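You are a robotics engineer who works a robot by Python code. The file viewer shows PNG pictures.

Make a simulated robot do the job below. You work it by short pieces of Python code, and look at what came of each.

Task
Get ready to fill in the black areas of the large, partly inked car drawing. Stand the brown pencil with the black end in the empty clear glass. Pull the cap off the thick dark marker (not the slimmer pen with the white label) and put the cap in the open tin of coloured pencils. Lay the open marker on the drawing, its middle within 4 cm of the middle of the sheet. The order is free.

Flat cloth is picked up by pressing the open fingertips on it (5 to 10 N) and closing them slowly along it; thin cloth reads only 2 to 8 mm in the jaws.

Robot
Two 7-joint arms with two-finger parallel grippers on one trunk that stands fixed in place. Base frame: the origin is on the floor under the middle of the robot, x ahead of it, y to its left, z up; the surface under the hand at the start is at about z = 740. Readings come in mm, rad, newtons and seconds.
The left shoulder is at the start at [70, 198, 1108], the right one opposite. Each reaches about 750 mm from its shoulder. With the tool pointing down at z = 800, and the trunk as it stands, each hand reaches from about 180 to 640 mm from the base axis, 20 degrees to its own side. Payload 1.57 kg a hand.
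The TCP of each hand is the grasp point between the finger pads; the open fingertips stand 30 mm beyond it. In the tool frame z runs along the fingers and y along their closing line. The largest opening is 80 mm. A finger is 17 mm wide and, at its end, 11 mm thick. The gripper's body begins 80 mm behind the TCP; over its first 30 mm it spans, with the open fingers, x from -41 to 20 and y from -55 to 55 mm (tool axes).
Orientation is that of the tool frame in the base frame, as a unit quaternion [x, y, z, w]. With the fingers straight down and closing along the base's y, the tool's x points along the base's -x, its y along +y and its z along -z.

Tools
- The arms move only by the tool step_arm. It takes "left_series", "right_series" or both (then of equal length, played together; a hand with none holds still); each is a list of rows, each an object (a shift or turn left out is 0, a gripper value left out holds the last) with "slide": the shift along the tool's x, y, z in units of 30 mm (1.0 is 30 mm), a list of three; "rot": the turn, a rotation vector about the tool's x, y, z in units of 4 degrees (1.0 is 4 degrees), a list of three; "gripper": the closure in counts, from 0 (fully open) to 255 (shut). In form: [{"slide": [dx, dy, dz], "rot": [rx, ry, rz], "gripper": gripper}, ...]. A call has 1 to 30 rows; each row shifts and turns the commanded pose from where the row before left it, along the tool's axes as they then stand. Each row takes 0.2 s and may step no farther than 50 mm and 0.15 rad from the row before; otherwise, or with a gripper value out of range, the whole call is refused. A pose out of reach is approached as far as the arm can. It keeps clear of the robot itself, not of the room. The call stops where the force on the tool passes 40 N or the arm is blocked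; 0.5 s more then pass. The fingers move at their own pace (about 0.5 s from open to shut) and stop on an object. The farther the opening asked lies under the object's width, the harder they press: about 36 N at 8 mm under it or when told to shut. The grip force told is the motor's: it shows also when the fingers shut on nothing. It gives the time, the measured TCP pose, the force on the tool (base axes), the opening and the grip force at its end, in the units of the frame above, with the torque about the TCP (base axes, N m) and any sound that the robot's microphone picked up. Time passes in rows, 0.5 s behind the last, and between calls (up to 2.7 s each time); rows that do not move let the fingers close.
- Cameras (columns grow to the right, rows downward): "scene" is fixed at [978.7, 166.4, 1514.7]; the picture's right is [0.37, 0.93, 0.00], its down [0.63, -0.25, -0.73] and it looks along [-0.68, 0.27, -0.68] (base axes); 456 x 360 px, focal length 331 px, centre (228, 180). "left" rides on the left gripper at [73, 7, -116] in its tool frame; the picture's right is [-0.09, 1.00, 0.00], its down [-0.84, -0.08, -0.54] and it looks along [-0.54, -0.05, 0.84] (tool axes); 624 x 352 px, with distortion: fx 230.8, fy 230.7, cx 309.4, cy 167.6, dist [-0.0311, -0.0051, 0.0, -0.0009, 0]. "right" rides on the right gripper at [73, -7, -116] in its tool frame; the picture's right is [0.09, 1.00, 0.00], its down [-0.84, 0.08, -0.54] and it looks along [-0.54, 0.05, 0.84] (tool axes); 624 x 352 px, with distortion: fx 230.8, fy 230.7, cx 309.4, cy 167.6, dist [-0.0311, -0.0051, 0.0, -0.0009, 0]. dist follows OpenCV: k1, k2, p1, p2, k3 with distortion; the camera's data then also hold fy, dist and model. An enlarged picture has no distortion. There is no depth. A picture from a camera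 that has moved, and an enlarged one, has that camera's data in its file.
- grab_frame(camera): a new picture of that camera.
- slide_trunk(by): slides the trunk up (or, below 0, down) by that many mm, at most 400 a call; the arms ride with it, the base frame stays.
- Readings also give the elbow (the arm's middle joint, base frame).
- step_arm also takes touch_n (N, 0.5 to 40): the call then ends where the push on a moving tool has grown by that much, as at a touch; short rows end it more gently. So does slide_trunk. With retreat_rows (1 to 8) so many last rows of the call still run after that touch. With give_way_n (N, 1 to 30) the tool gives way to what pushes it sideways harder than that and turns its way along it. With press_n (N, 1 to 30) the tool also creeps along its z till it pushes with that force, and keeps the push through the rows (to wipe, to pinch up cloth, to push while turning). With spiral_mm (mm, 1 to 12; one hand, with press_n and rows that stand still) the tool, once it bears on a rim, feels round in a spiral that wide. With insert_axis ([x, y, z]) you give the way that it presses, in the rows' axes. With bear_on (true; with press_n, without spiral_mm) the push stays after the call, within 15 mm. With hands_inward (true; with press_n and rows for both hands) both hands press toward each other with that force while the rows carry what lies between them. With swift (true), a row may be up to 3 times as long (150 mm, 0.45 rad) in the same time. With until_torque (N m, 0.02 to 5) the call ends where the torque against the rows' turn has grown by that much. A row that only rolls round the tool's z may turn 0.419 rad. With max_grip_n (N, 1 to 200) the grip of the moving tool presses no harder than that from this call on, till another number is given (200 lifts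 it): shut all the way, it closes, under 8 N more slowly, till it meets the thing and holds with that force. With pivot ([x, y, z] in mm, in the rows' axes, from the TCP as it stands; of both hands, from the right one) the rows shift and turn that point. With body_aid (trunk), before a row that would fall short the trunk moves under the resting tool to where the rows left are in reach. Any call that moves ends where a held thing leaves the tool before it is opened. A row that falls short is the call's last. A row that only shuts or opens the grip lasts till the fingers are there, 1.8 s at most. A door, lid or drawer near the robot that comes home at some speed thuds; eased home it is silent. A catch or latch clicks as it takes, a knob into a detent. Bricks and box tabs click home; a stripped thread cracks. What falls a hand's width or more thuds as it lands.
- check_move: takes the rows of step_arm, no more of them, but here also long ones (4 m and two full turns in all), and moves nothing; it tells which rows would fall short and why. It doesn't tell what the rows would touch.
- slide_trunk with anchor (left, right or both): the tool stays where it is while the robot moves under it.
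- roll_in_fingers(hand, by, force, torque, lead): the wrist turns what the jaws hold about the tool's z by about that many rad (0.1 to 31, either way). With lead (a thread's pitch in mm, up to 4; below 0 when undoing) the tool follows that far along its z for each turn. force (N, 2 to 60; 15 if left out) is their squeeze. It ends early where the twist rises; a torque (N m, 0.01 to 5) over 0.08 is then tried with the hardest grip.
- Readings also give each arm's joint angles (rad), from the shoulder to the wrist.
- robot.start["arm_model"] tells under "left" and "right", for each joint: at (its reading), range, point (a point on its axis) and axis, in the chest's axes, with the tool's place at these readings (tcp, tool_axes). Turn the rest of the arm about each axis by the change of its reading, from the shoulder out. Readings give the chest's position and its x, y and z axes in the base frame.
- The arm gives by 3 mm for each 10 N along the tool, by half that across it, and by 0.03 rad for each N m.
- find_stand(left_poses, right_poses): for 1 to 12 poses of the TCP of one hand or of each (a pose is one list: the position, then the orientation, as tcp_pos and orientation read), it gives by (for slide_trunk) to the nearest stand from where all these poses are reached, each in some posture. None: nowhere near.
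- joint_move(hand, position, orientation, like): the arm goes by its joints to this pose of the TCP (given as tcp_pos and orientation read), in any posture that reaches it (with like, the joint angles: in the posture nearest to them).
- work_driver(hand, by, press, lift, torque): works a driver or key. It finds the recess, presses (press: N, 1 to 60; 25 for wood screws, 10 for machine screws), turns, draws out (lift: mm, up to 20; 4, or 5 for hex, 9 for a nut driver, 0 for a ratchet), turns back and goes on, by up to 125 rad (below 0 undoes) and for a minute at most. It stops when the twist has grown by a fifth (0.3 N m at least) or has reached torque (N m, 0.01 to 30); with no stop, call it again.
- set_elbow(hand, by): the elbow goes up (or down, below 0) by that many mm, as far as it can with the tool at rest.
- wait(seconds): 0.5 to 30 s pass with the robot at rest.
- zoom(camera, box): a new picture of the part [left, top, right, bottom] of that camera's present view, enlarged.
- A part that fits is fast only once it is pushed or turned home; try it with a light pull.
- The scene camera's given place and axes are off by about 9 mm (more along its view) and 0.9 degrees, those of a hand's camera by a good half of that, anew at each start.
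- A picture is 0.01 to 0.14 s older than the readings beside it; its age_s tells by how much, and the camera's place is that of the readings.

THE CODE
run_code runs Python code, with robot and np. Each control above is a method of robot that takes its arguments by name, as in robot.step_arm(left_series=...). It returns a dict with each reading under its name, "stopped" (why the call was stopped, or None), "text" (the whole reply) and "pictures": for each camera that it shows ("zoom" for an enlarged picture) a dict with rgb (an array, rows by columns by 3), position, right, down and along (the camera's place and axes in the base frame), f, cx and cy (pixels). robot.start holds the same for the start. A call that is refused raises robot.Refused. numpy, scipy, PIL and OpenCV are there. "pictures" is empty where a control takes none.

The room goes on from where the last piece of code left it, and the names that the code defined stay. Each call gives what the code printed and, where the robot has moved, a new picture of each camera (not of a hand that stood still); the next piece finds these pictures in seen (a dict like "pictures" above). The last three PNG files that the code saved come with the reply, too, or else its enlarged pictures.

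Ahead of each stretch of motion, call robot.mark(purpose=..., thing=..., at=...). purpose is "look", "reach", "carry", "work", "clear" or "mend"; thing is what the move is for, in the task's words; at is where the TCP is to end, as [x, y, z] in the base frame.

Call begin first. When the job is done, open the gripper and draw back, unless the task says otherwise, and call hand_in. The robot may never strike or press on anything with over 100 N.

Request:
begin()

```text
The code runs in /workdir/runs/start0.
t: 0.0
left_tcp_pos: [327.7, 430.5, 1076.7]
left_orientation: [-0.001, 1.0, 0.0, -0.001]
left_wrist_force: [-1.1, 0.2, 0.3]
left_torque: [-0.03, -0.02, 0.03]
left_width: 79.9
left_grasp_force: 0.1
left_joint angles: [0.527, 2.059, -0.175, 1.95, 2.119, -1.758, 0.258]
left_elbow: [36.1, 418.9, 1221.9]
right_tcp_pos: [330.7, 17.6, 1095.8]
right_orientation: [0.0, 1.0, -0.001, 0.0]
right_wrist_force: [0.3, -0.3, 0.5]
right_torque: [-0.01, -0.01, 0.0]
right_width: 79.7
right_grasp_force: 0.1
right_joint angles: [2.206, 0.393, -1.435, 1.922, 2.257, -1.696, 1.616]
right_elbow: [259.7, -268.3, 1252.4]
trunk travel left (down, up): [-682.0, 258.0]
chest position: [1.7, 1.4, 1107.0]
chest axes: [[1.0, 0.0004, -0.0017], [-0.0004, 1.0, -0.0013], [0.0017, 0.0013, 1.0]]
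at 0 s; pictures: scene, right, left
```

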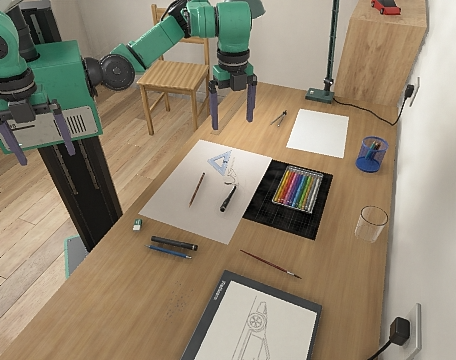

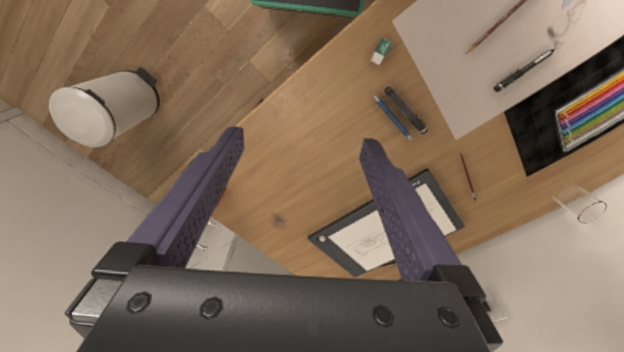

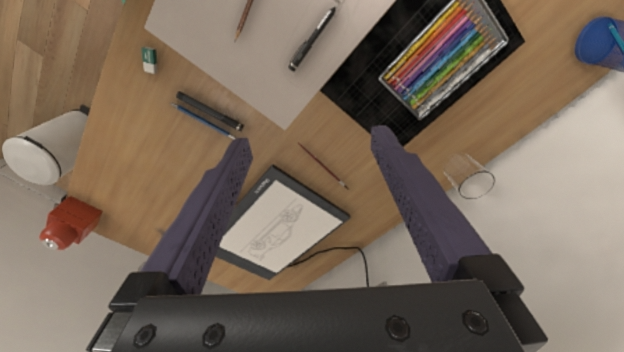

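```python
from PIL import Image
import cv2
print(robot.start.keys())
for k,v in robot.start['pictures'].items():
    print(k,{a:b for a,b in v.items() if a!='rgb'})
print(robot.start['arm_model'])
z=robot.zoom(camera='scene',box=[120,130,280,280])
print(z.keys()); print({a:b for a,b in z['pictures']['zoom'].items() if a!='rgb'}, z['pictures']['zoom']['rgb'].shape)
z2=robot.zoom(camera='scene',box=[230,140,400,290])
z3=robot.zoom(camera='scene',box=[250,60,420,200])
```

```text
dict_keys(['stopped', 'text', 't', 'left_tcp_pos', 'left_orientation', 'left_wrist_force', 'left_torque', 'left_width', 'left_grasp_force', 'left_joint angles', 'left_elbow', 'right_tcp_pos', 'right_orientation', 'right_wrist_force', 'right_torque', 'right_width', 'right_grasp_force', 'right_joint angles', 'right_elbow', 'trunk travel left (down, up)', 'chest position', 'chest axes', 'pictures', 'arm_model'])
scene {'position': array([ 978.7,  166.4, 1514.7]), 'right': array([0.3736, 0.9276, 0.    ]), 'down': array([ 0.6295, -0.2536, -0.7344]), 'along': array([-0.6813,  0.2744, -0.6787]), 'f': 331.1, 'cx': 228.0, 'cy': 180.0, 'age_s': 0.038}
right {'position': array([ 256.4,   10.3, 1213.2]), 'right': array([-0.0921,  0.9958, -0.0021]), 'down': array([0.8371, 0.0786, 0.5414]), 'along': array([ 0.5392,  0.0482, -0.8408]), 'f': 230.8, 'cx': 309.4, 'cy': 167.6, 'fy': 230.7, 'dist': array([-0.0311, -0.0051,  0.    , -0.0009,  0.    ]), 'model': 'radial', 'age_s': 0.023}
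left {'position': array([ 254.8,  438.4, 1191.2]), 'right': array([ 0.0917,  0.9957, -0.0017]), 'down': array([ 0.8379, -0.0763,  0.5406]), 'along': array([ 0.5382, -0.051 , -0.8413]), 'f': 230.8, 'cx': 309.4, 'cy': 167.6, 'fy': 230.7, 'dist': array([-0.0311, -0.0051,  0.    , -0.0009,  0.    ]), 'model': 'radial', 'age_s': 0.04}
{'left': {'at': [0.52639, 2.05984, -0.17418, 1.94953, 2.11796, -1.7579, 0.25866], 'range': [[-1.15192, 2.96706], [-0.40143, 2.56563], [-2.56563, 2.56563], [0.03491, 2.51327], [-2.86234, 2.86234], [-2.00713, 2.00713], [-3.00197, 3.00197]], 'point': [[68.1, 132.1, 0.6], [68.1, 196.9, 0.7], [50.4, 263.0, 31.2], [34.7, 419.6, 112.5], [124.8, 420.3, 143.9], [323.6, 427.1, 180.4], [323.7, 427.2, 125.4]], 'axis': [[0.0, -1.0, -0.0013], [0.8637, -0.0007, 0.5039], [0.2367, -0.8823, -0.4069], [0.2884, 0.4638, -0.8377], [-0.9496, 0.251, -0.1879], [-0.2552, -0.9669, -0.002], [-0.0024, -0.0015, 1.0]], 'slides': [False, False, False, False, False, False, False], 'tcp': [324.1, 427.4, -29.6], 'tool_axes': [[-1.0, -0.0007, -0.0024], [-0.0007, 1.0, 0.0015], [0.0024, 0.0015, -1.0]]}, 'right': {'at': [2.2054, 0.392, -1.43396, 1.92091, 2.25706, -1.69698, 1.61565], 'range': [[-1.15192, 2.96706], [-0.40143, 2.56563], [-2.56563, 2.56563], [0.03491, 2.51327], [-2.86234, 2.86234], [-2.00713, 2.00713], [-3.00197, 3.00197]], 'point': [[68.1, -135.0, 0.2], [68.1, -199.8, 0.2], [123.8, -228.5, 41.3], [260.0, -270.0, 146.6], [277.4, -180.8, 175.7], [326.0, 13.9, 200.5], [326.2, 14.0, 145.5]], 'axis': [[0.0, -1.0, -0.0013], [0.5942, 0.0011, -0.8043], [0.7433, -0.3827, 0.5487], [-0.6306, -0.127, 0.7657], [-0.0451, 0.9909, 0.1272], [0.999, 0.0452, 0.0026], [0.0026, 0.0016, -1.0]], 'slides': [False, False, False, False, False, False, False], 'tcp': [326.6, 14.2, -9.5], 'tool_axes':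 [[-1.0, -0.0003, -0.0026], [-0.0003, 1.0, 0.0016], [0.0026, 0.0016, -1.0]]}}
dict_keys(['stopped', 'text', '2.40 times; it has an f, cx and cy of its own', 'pictures'])
{'position': array([ 978.7,  166.4, 1514.7]), 'right': array([0.3736, 0.9276, 0.    ]), 'down': array([ 0.6295, -0.2536, -0.7344]), 'along': array([-0.6813,  0.2744, -0.6787]), 'f': 794.5, 'cx': 295.2, 'cy': 120.0, 'age_s': 0.038} (360, 456, 3)
at 0 s; pictures: 002_zoom.png, 003_zoom.png, 004_zoom.png
```

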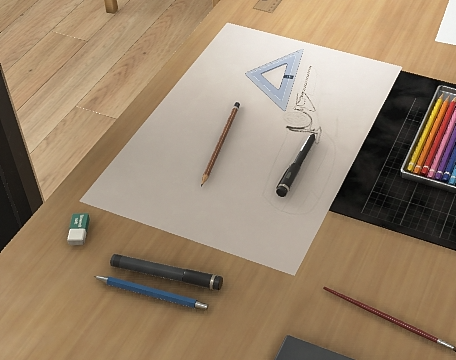

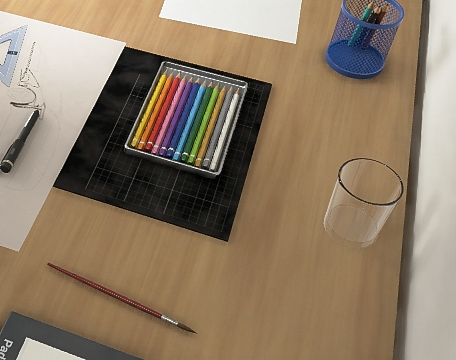

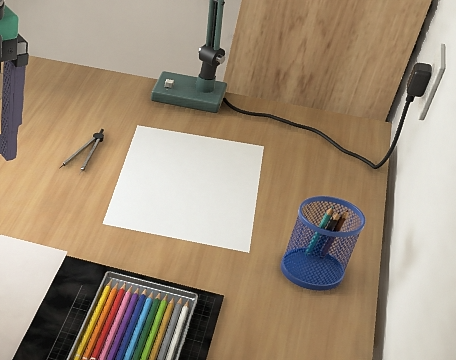

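```python
from scipy.spatial.transform import Rotation as R
def ray(p,u,v):
    fy=p.get('fy',p['f'])
    if p.get('dist') is not None:
        K=np.array([[p['f'],0,p['cx']],[0,fy,p['cy']],[0,0,1]])
        x,y=cv2.undistortPoints(np.array([[[u,v]]],float),K,np.array(p['dist'],float))[0,0]
    else:
        x=(u-p['cx'])/p['f'];y=(v-p['cy'])/fy
    d=p['along']+x*p['right']+y*p['down']
    return np.array(p['position'],float),d/np.linalg.norm(d)
def onz(p,u,v,z=740):
    o,d=ray(p,u,v);return o+d*(z-o[2])/d[2]
def proj(p,X):
    d=np.array(X,float)-p['position']
    x=d@p['right']/(d@p['along']);y=d@p['down']/(d@p['along'])
    fy=p.get('fy',p['f'])
    if p.get('dist') is not None:
        k1,k2,p1,p2,k3=p['dist'];r2=x*x+y*y;s=1+k1*r2+k2*r2*r2+k3*r2**3
        x,y=x*s+2*p1*x*y+p2*(r2+2*x*x),y*s+p1*(r2+2*y*y)+2*p2*x*y
    return np.array([p['cx']+p['f']*x,p['cy']+fy*y])
def tri(*obs):
    A=np.zeros((3,3));b=np.zeros(3);rs=[]
    for p,u,v in obs:
        o,d=ray(p,u,v);M=np.eye(3)-np.outer(d,d);A+=M;b+=M@o;rs.append((o,M))
    X=np.linalg.solve(A,b)
    return X.round(1),[round(float(np.linalg.norm(M@(X-o))),1) for o,M in rs]
def Z(cam,box,name=None,s=2):
    p=robot.zoom(camera=cam,box=[int(b) for b in box])['pictures']['zoom']
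    if name:
        im=Image.fromarray(p['rgb']);im=im.resize((im.width*s,im.height*s),Image.LANCZOS);im.save(name)
        p=dict(p);p['rgb']=np.array(im);p['f']*=s
        if 'fy' in p:p['fy']*=s
        p['cx']=p['cx']*s+(s-1)/2;p['cy']=p['cy']*s+(s-1)/2
    return p
np.set_printoptions(suppress=True,precision=3)
S0=robot.start['pictures']
a1=Z('scene',[130,215,210,275],'a1.png')
a2=Z('left',[150,75,270,145],'a2.png')
a3=Z('right',[350,80,460,145],'a3.png')
for a in (a1,a2,a3):print({k:v for k,v in a.items() if k!='rgb'})
```

```text
{'position': array([ 978.7,  166.4, 1514.7]), 'right': array([0.374, 0.928, 0.   ]), 'down': array([ 0.629, -0.254, -0.734]), 'along': array([-0.681,  0.274, -0.679]), 'f': 3774.0, 'cx': 1117.7, 'cy': -380.5, 'age_s': 0.038}
{'position': array([ 254.8,  438.4, 1191.2]), 'right': array([ 0.092,  0.996, -0.002]), 'down': array([ 0.838, -0.076,  0.541]), 'along': array([ 0.538, -0.051, -0.841]), 'f': 2241.4, 'cx': 1606.7, 'cy': 920.5, 'age_s': 0.04}
{'position': array([ 256.4,   10.3, 1213.2]), 'right': array([-0.092,  0.996, -0.002]), 'down': array([0.837, 0.079, 0.541]), 'along': array([ 0.539,  0.048, -0.841]), 'f': 2415.6, 'cx': -394.7, 'cy': 937.5, 'age_s': 0.023}
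at 0 s; pictures: a1.png, a2.png, a3.png
```

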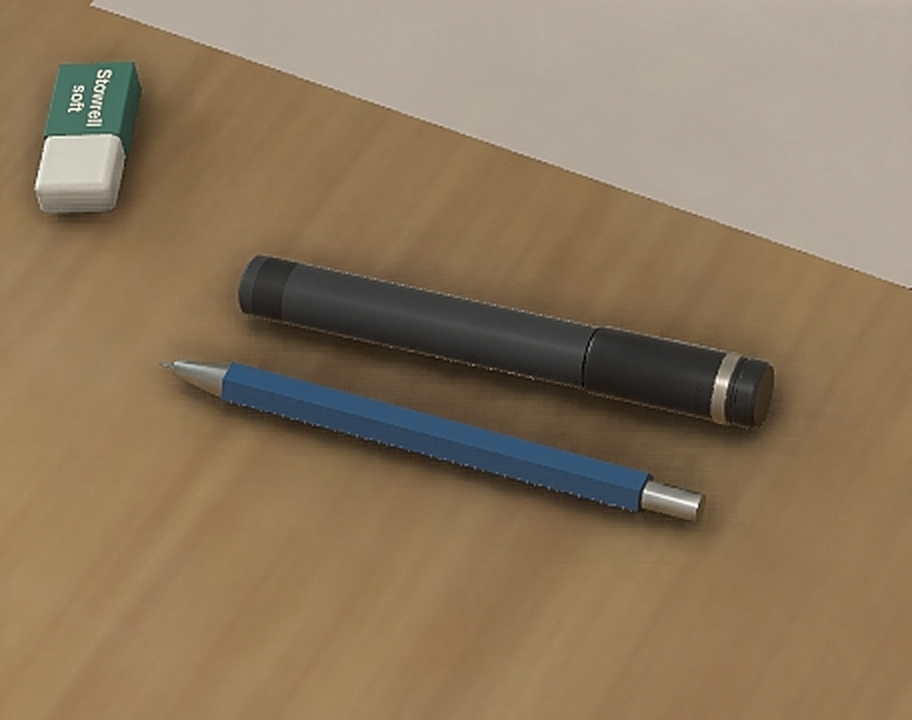

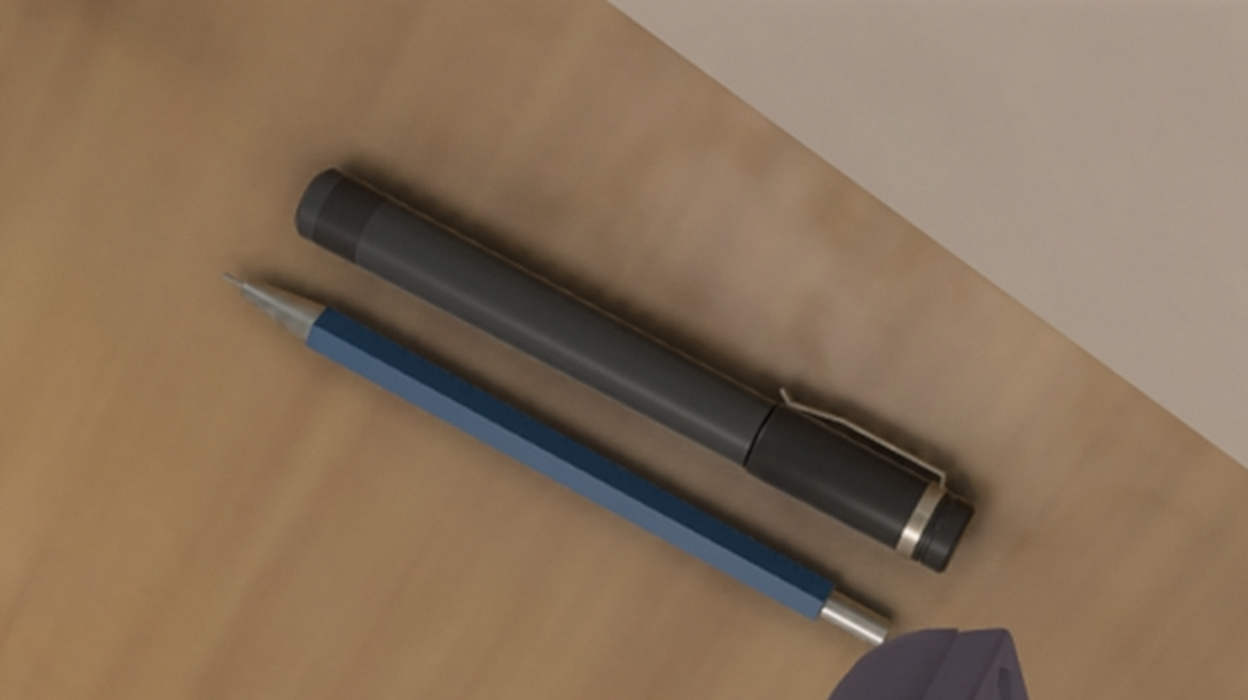

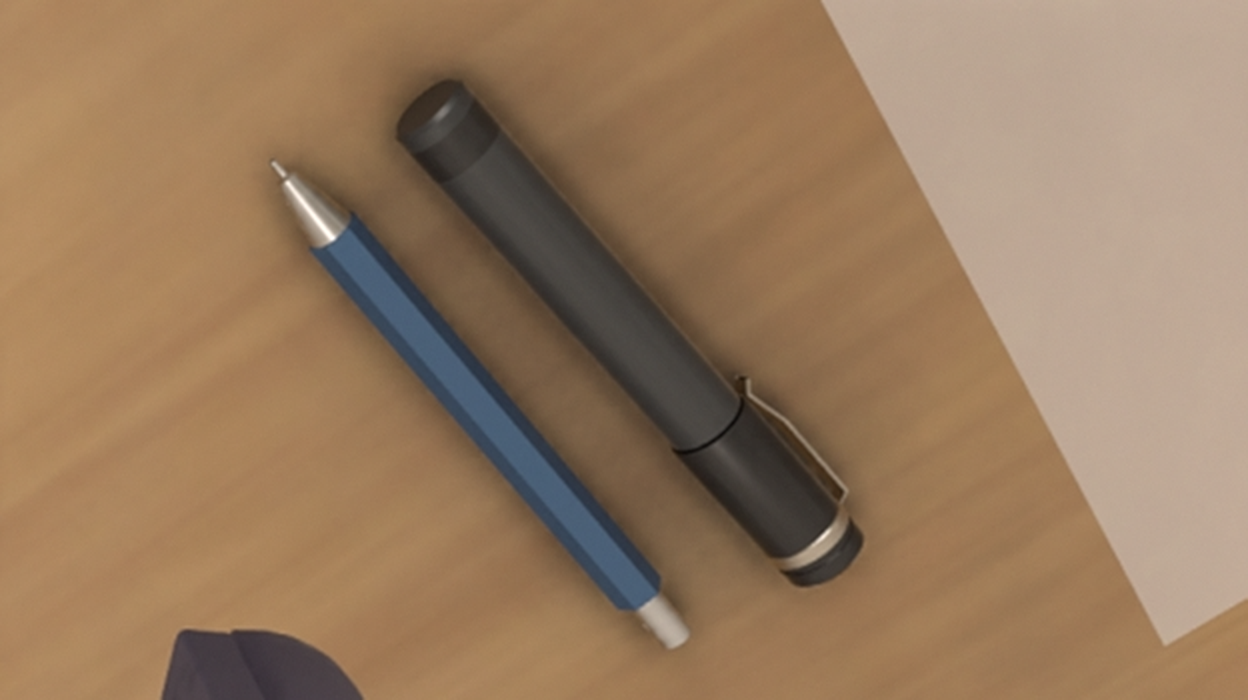

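```python
print('blue tip',tri((a1,161,364),(a2,225,276),(a3,273,160)), tri((a2,225,276),(a3,273,160)))
print('blue end',tri((a1,701,507),(a2,885,633),(a3,678,640)),tri((a2,885,633),(a3,678,640)))
print('marker tail',tri((a1,246,283),(a2,310,200),(a3,428,108)),tri((a2,310,200),(a3,428,108)))
print('cap end',tri((a1,764,396),(a2,958,540),(a3,830,560)),tri((a2,958,540),(a3,830,560)))
print('joint',tri((a1,595,359),(a2,762,436),(a3,709,423)),tri((a2,762,436),(a3,709,423)))
b1=Z('scene',[130,130,280,250],'b1.png')
b2=Z('left',[130,0,400,150],'b2.png')
b3=Z('right',[380,0,624,150],'b3.png')
```

```text
blue tip (array([366.7, 151.3, 742.5]), [5.0, 4.2, 4.1]) (array([366.5, 148.3, 742.5]), [3.1, 3.1])
blue end (array([457.4, 262.5, 742. ]), [5.9, 5.2, 4.9]) (array([457.3, 259. , 741.6]), [3.9, 3.9])
marker tail (array([353.2, 176.6, 746.4]), [4.7, 4.4, 4.2]) (array([353. , 173.7, 746.5]), [3.5, 3.5])
cap end (array([435.3, 285.7, 746.1]), [5.9, 5.1, 4.5]) (array([435. , 282.2, 746. ]), [3.6, 3.6])
joint (array([408.7, 250.7, 745.9]), [5.6, 4.8, 4.4]) (array([408.5, 247.3, 745.7]), [3.5, 3.5])
at 0 s; pictures: b1.png, b2.png, b3.png
```

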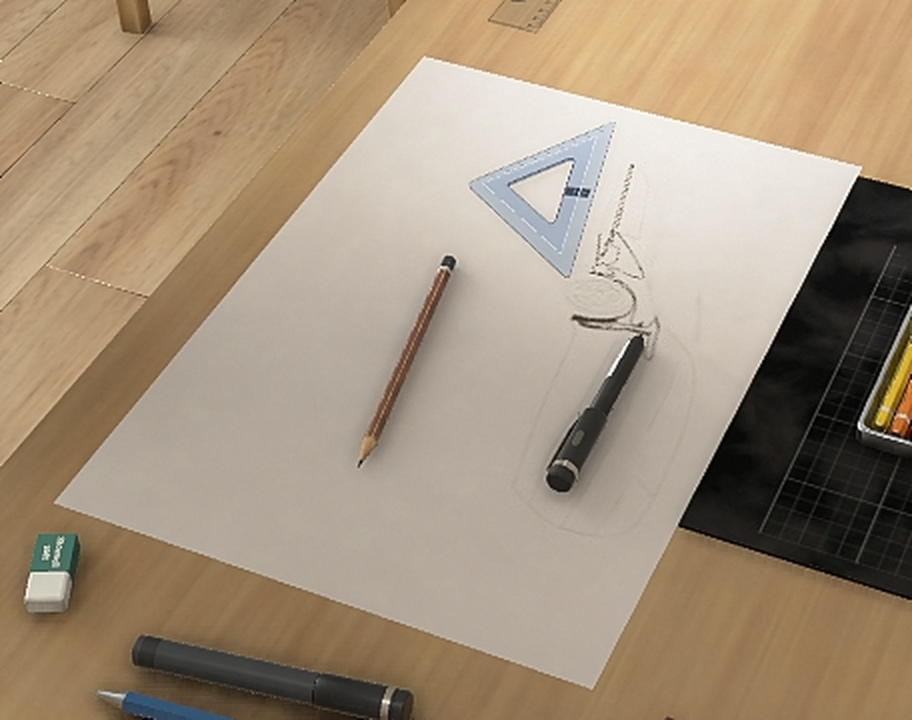

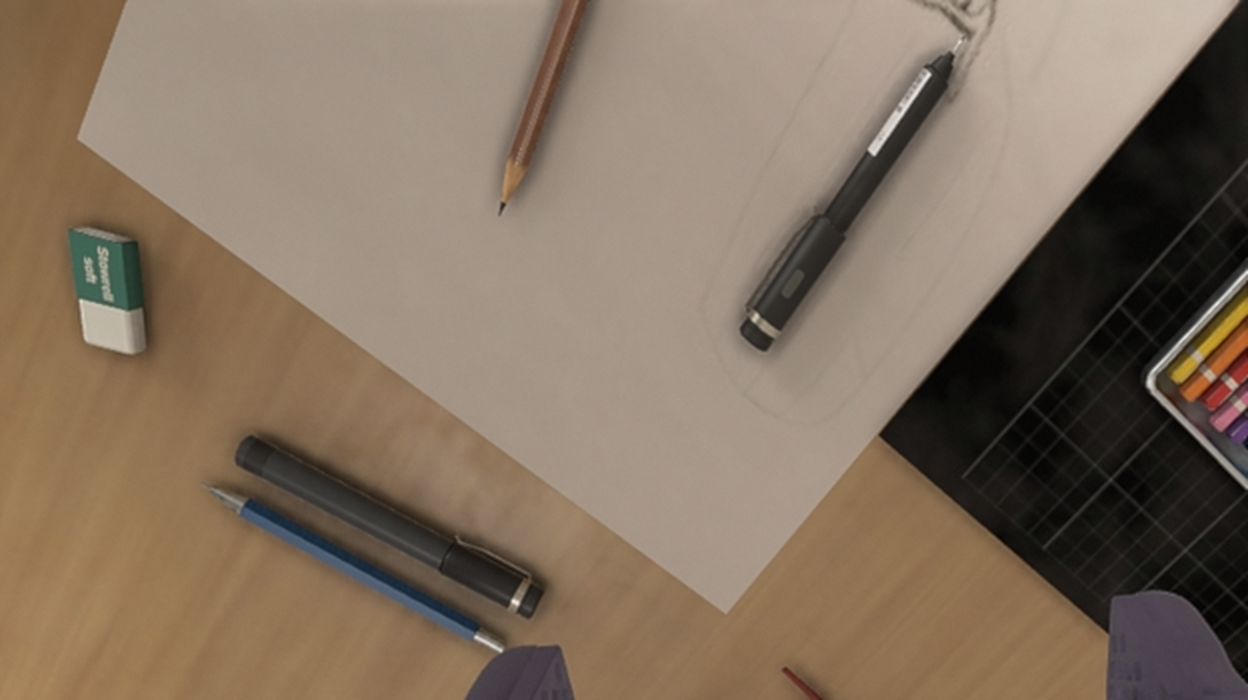

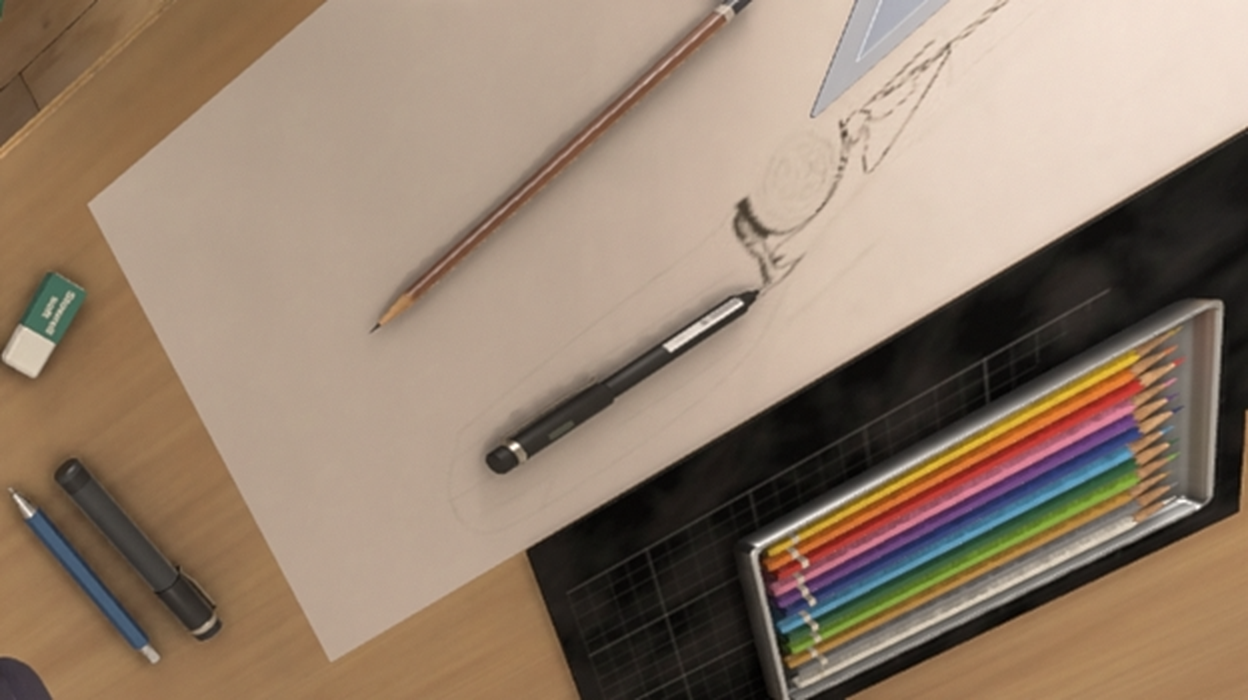

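```python
print('sheet c1',tri((b1,55,502),(b2,79,139),(b3,89,206)))
print('sheet c2',tri((b1,592,689),(b2,726,613),(b3,332,661)))
print('sheet c3',onz(b1,861,167),'c4',onz(b1,425,57), 'c1',onz(b1,55,502),'c2',onz(b1,592,689))
print('pencil tip',tri((b1,359,467),(b2,500,214),(b3,371,332)))
print('pencil end',onz(b1,450,257,744), 'ring',tri((b1,446,270),(b3,729,10)))
print('pen end',tri((b1,559,479),(b2,755,338),(b3,499,461)),'pen tip',tri((b1,642,332),(b2,962,39),(b3,762,289)))
c1=Z('scene',[265,155,395,255],'c1.png')
c2=Z('left',[360,0,540,130],'c2.png')
c3=Z('left',[425,140,525,210],'c3.png')
```

```text
sheet c1 (array([238.5, 158.2, 739.6]), [4.9, 4.6, 5.1])
sheet c2 (array([451.1, 371.5, 736.6]), [6.2, 4.9, 4.4])
sheet c3 [149.664 678.35  740.   ] c4 [-61.401 464.258 740.   ] c1 [239.264 163.049 740.   ] c2 [452.407 377.079 740.   ]
pencil tip (array([276.7, 309.9, 741.5]), [6.0, 4.8, 5.0])
pencil end [138.626 413.533 744.   ] ring (array([148.7, 404.9, 739.2]), [4.9, 4.9])
pen end (array([328.8, 402.3, 745.5]), [6.6, 4.4, 5.1]) pen tip (array([239.5, 488.1, 740.9]), [5.8, 5.7, 7.0])
at 0 s; pictures: c1.png, c2.png, c3.png
```

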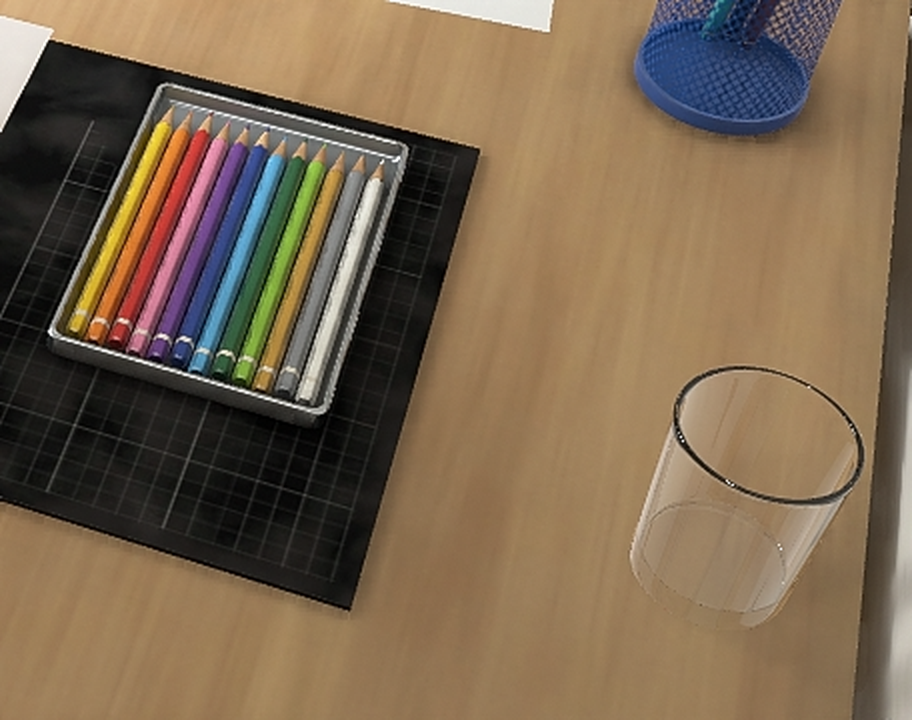

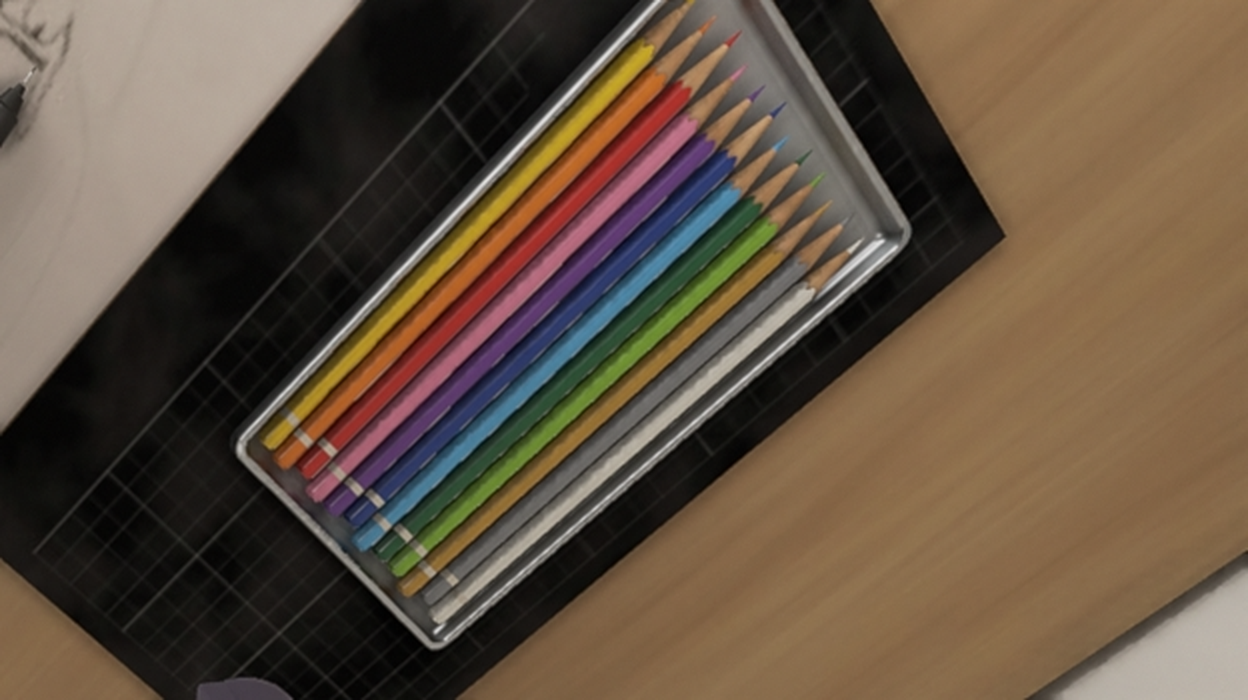

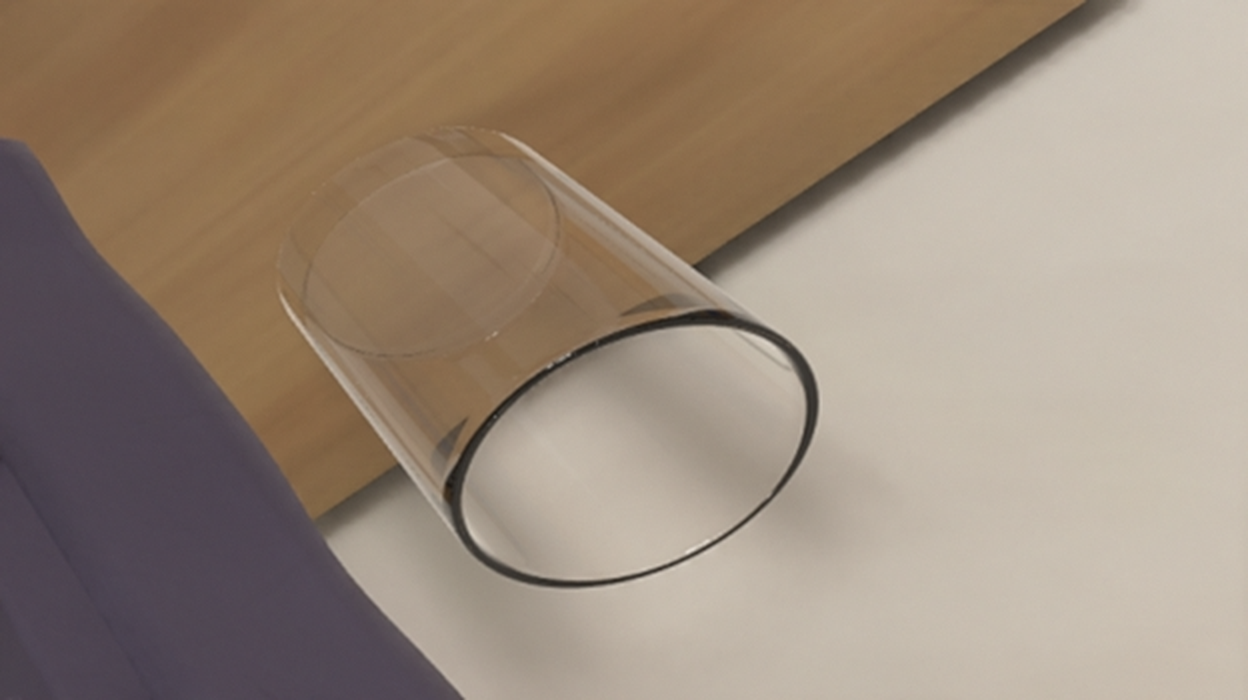

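```python
print('tin a',tri((c1,49,331),(c2,236,447),(b3,745,543)))
print('tin b',tri((c1,323,413),(c2,438,646)))
print('tin c',tri((c1,406,146),(c2,908,232),(b3,1208,505)))
print('tin d',tri((c1,163,85),(b3,1219,301)))
print('mat corner',tri((c1,480,149),(c2,1005,236),(b3,1239,511)))
print('pencil rings purple',tri((c1,162,339),(c2,353,488)), 'green',tri((c1,245,361),(c2,418,549)))
print('glass rim c',tri((c1,768,435),(c3,632,449)))
print('glass bot c',tri((c1,713,557),(c3,433,255)))
from scipy.optimize import least_squares
rimS=[(675,420),(690,381),(745,367),(800,379),(845,414),(862,458),(846,491),(797,503),(735,486),(693,455)]
rimL=[(450,500),(480,430),(560,360),(640,327),(720,317),(785,342),(813,400),(775,493),(700,550),(580,584),(500,568)]
def f(x):
    return [np.linalg.norm(onz(p,u,v,x[2])[:2]-x[:2])-x[3] for p,L in((c1,rimS),(c3,rimL)) for u,v in L]
r=least_squares(f,[530,680,830,37]);print(r.x,r.fun.round(1))
print('desk back edge',onz(c3,318,515),onz(c3,1080,0),onz(c1,853,719),onz(c1,909,20))
print('desk front edge',onz(S0['scene'],0,355),onz(S0['scene'],100,242),onz(S0['scene'],200,127))
Image.fromarray(S0['scene']['rgb']).resize((1368,1080),Image.LANCZOS).save('s.png')
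d1=Z('right',[535,175,624,235],'d1.png')
d2=Z('scene',[170,160,235,215],'d2.png')
```

```text
tin a (array([358.1, 560.7, 747.9]), [8.5, 3.3, 6.5])
tin b (array([443.8, 651.2, 749.5]), [5.5, 5.5])
tin c (array([312.1, 783.5, 749.7]), [6.2, 6.4, 6.7])
tin d (array([228.4, 697.1, 750.8]), [5.0, 5.0])
mat corner (array([316.6, 827.6, 736.1]), [6.3, 4.8, 6.0])
pencil rings purple (array([376.9, 608.8, 748.4]), [5.5, 5.5]) green (array([402.8, 637. , 748.1]), [5.2, 5.2])
glass rim c (array([569.5, 762.1, 819.5]), [5.6, 5.6])
glass bot c (array([569.2, 762.1, 743.1]), [5.6, 5.6])
[567.171 761.767 821.016  35.474] [-6.  -1.5  3.4  7.1  7.   5.1  2.9 -1.9 -6.8 -7.7  7.7  6.7  4.4  1.7
 -0.9 -4.9 -8.1 -7.2 -4.6  0.2  3.6]
desk back edge [647.696 748.311 740.   ] [512.806 883.357 740.   ] [651.755 769.947 740.   ] [ 313.251 1104.937  740.   ]
desk front edge [ 538.763 -195.51   740.   ] [306.854  41.41  740.   ] [-144.619  492.976  740.   ]
at 0 s; pictures: s.png, d1.png, d2.png
```

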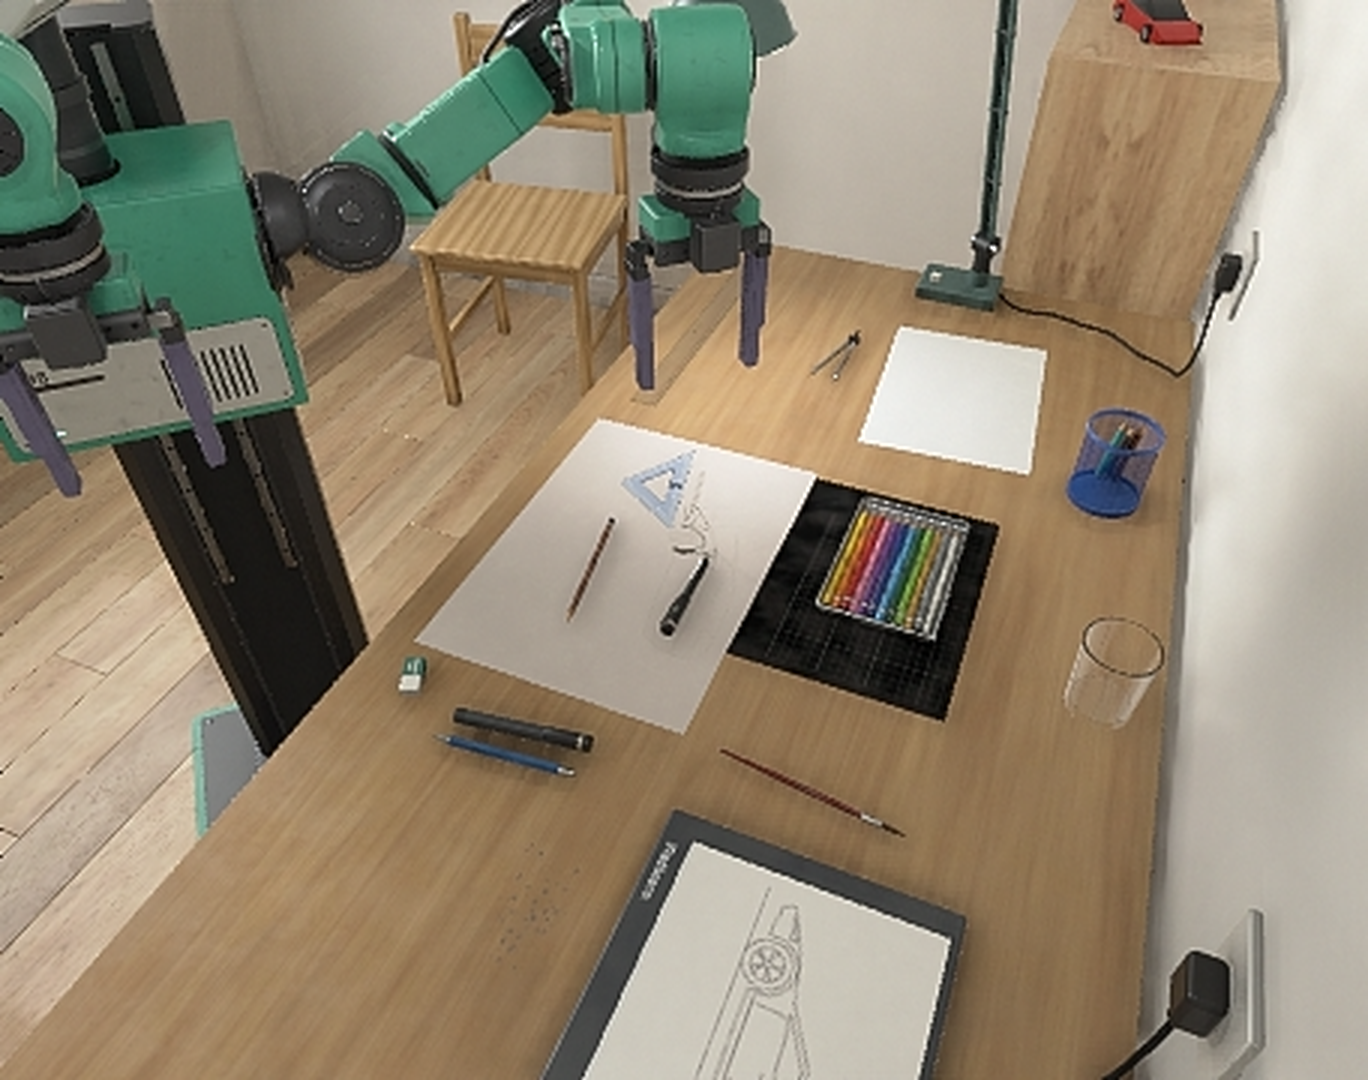

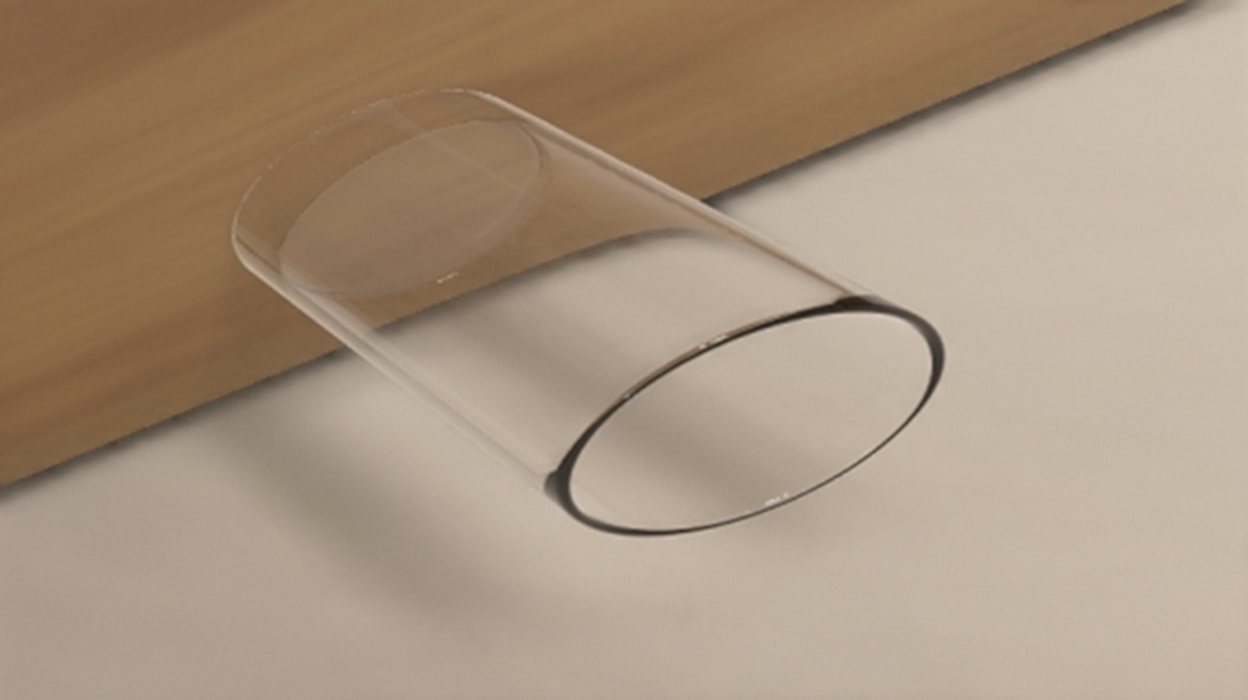

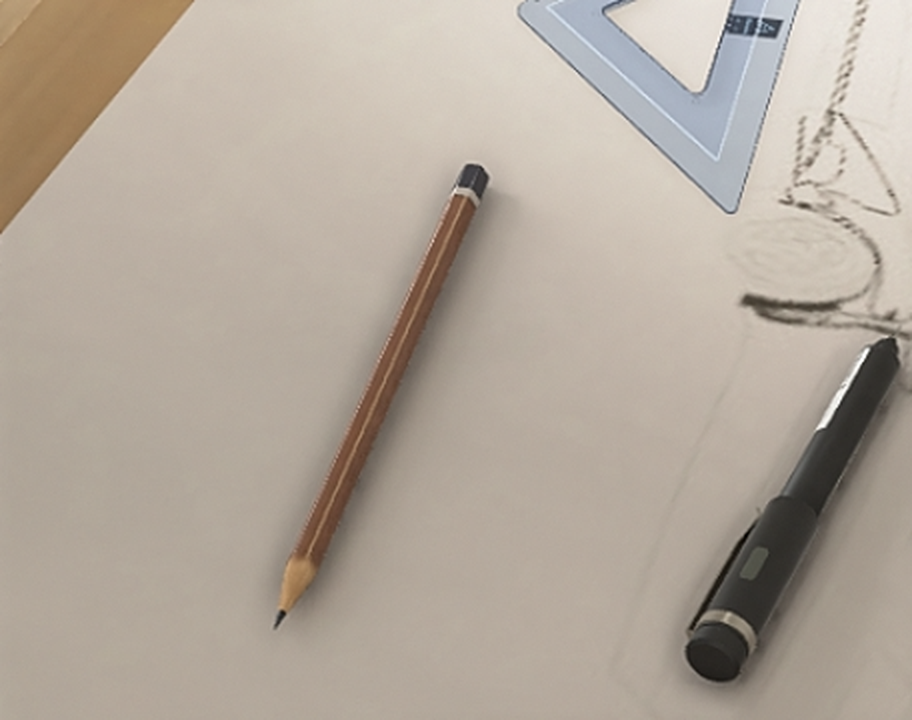

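```python
e1=Z('scene',[195,70,275,135],'e1.png')
e2=Z('left',[205,100,425,225],'e2.png')
e3=Z('right',[195,100,415,225],'e3.png')
def pose(r,h):
    return np.array(r[h+'_tcp_pos'],float),R.from_quat(r[h+'_orientation'])
for h,e in(('left',e2),('right',e3)):
    p,Q=pose(robot.start,h)
    for s in(-1,1):
        print(h,s,[proj(e,p+Q.apply([x,40*s,30])).round(0) for x in(-8.5,0,8.5)],proj(e1,p+Q.apply([0,40*s,30])).round(0))
```

```text
left -1 [array([287., 332.]), array([273., 275.]), array([257., 214.])] [221. 671.]
left 1 [array([901., 282.]), array([904., 222.]), array([907., 158.])] [547. 597.]
right -1 [array([342., 279.]), array([340., 220.]), array([337., 158.])] [-1825.  1058.]
right 1 [array([946., 328.]), array([960., 272.]), array([975., 212.])] [-1377.   960.]
at 0 s; pictures: e1.png, e2.png, e3.png
```

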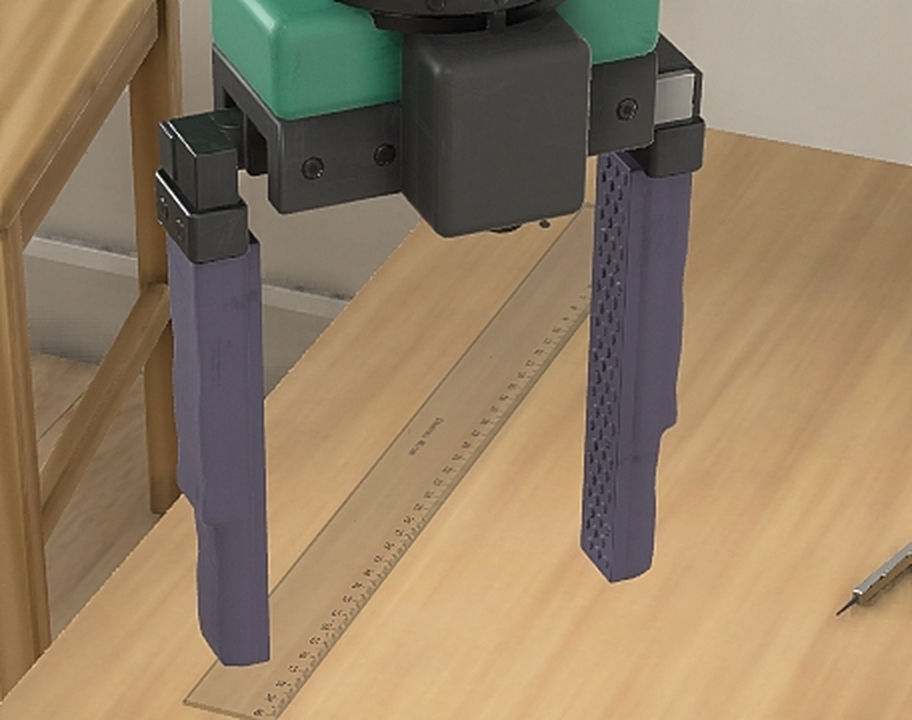

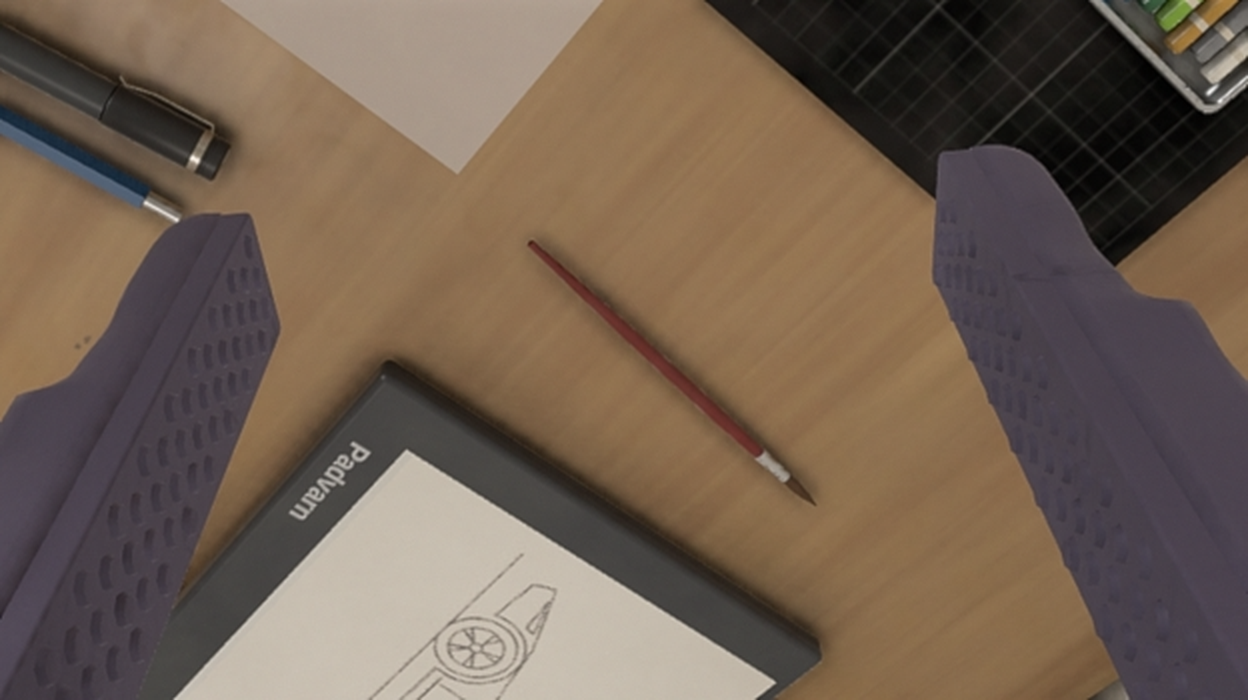

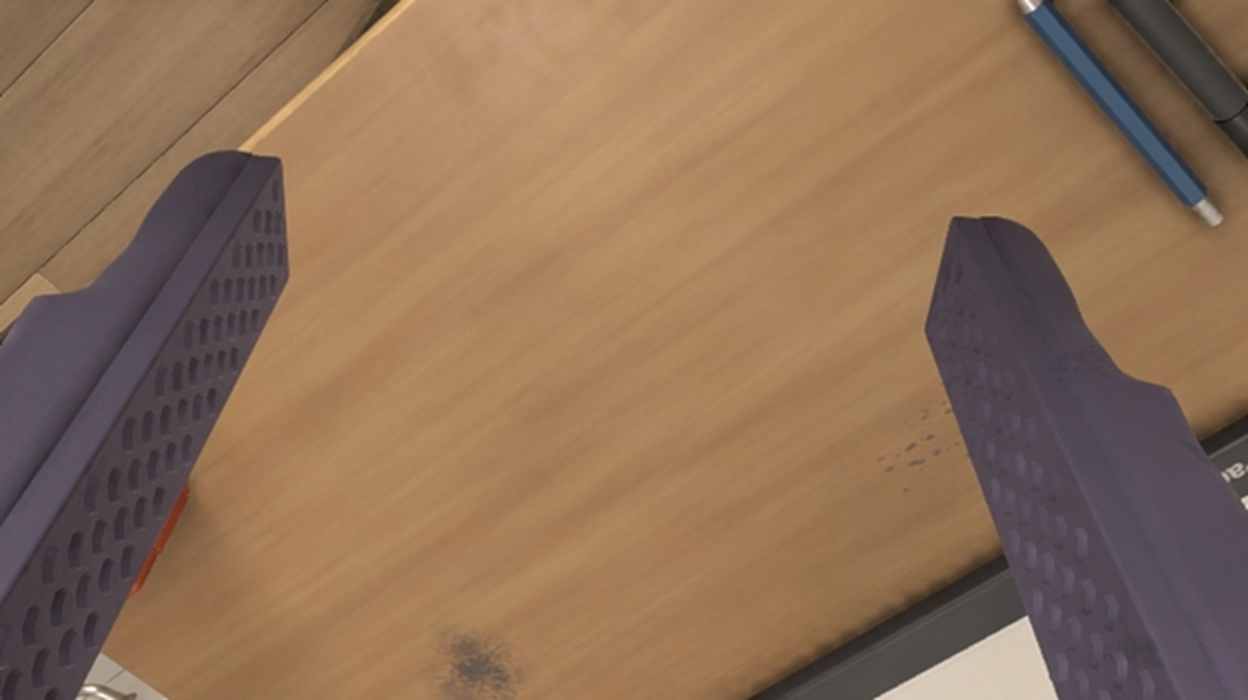

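```python
e4=Z('scene',[0,105,85,172],'e4.png')
e5=Z('scene',[170,0,360,120],'e5.png')
e6=Z('scene',[210,235,330,330],'e6.png')
```

```text
at 0 s; pictures: e4.png, e5.png, e6.png
```

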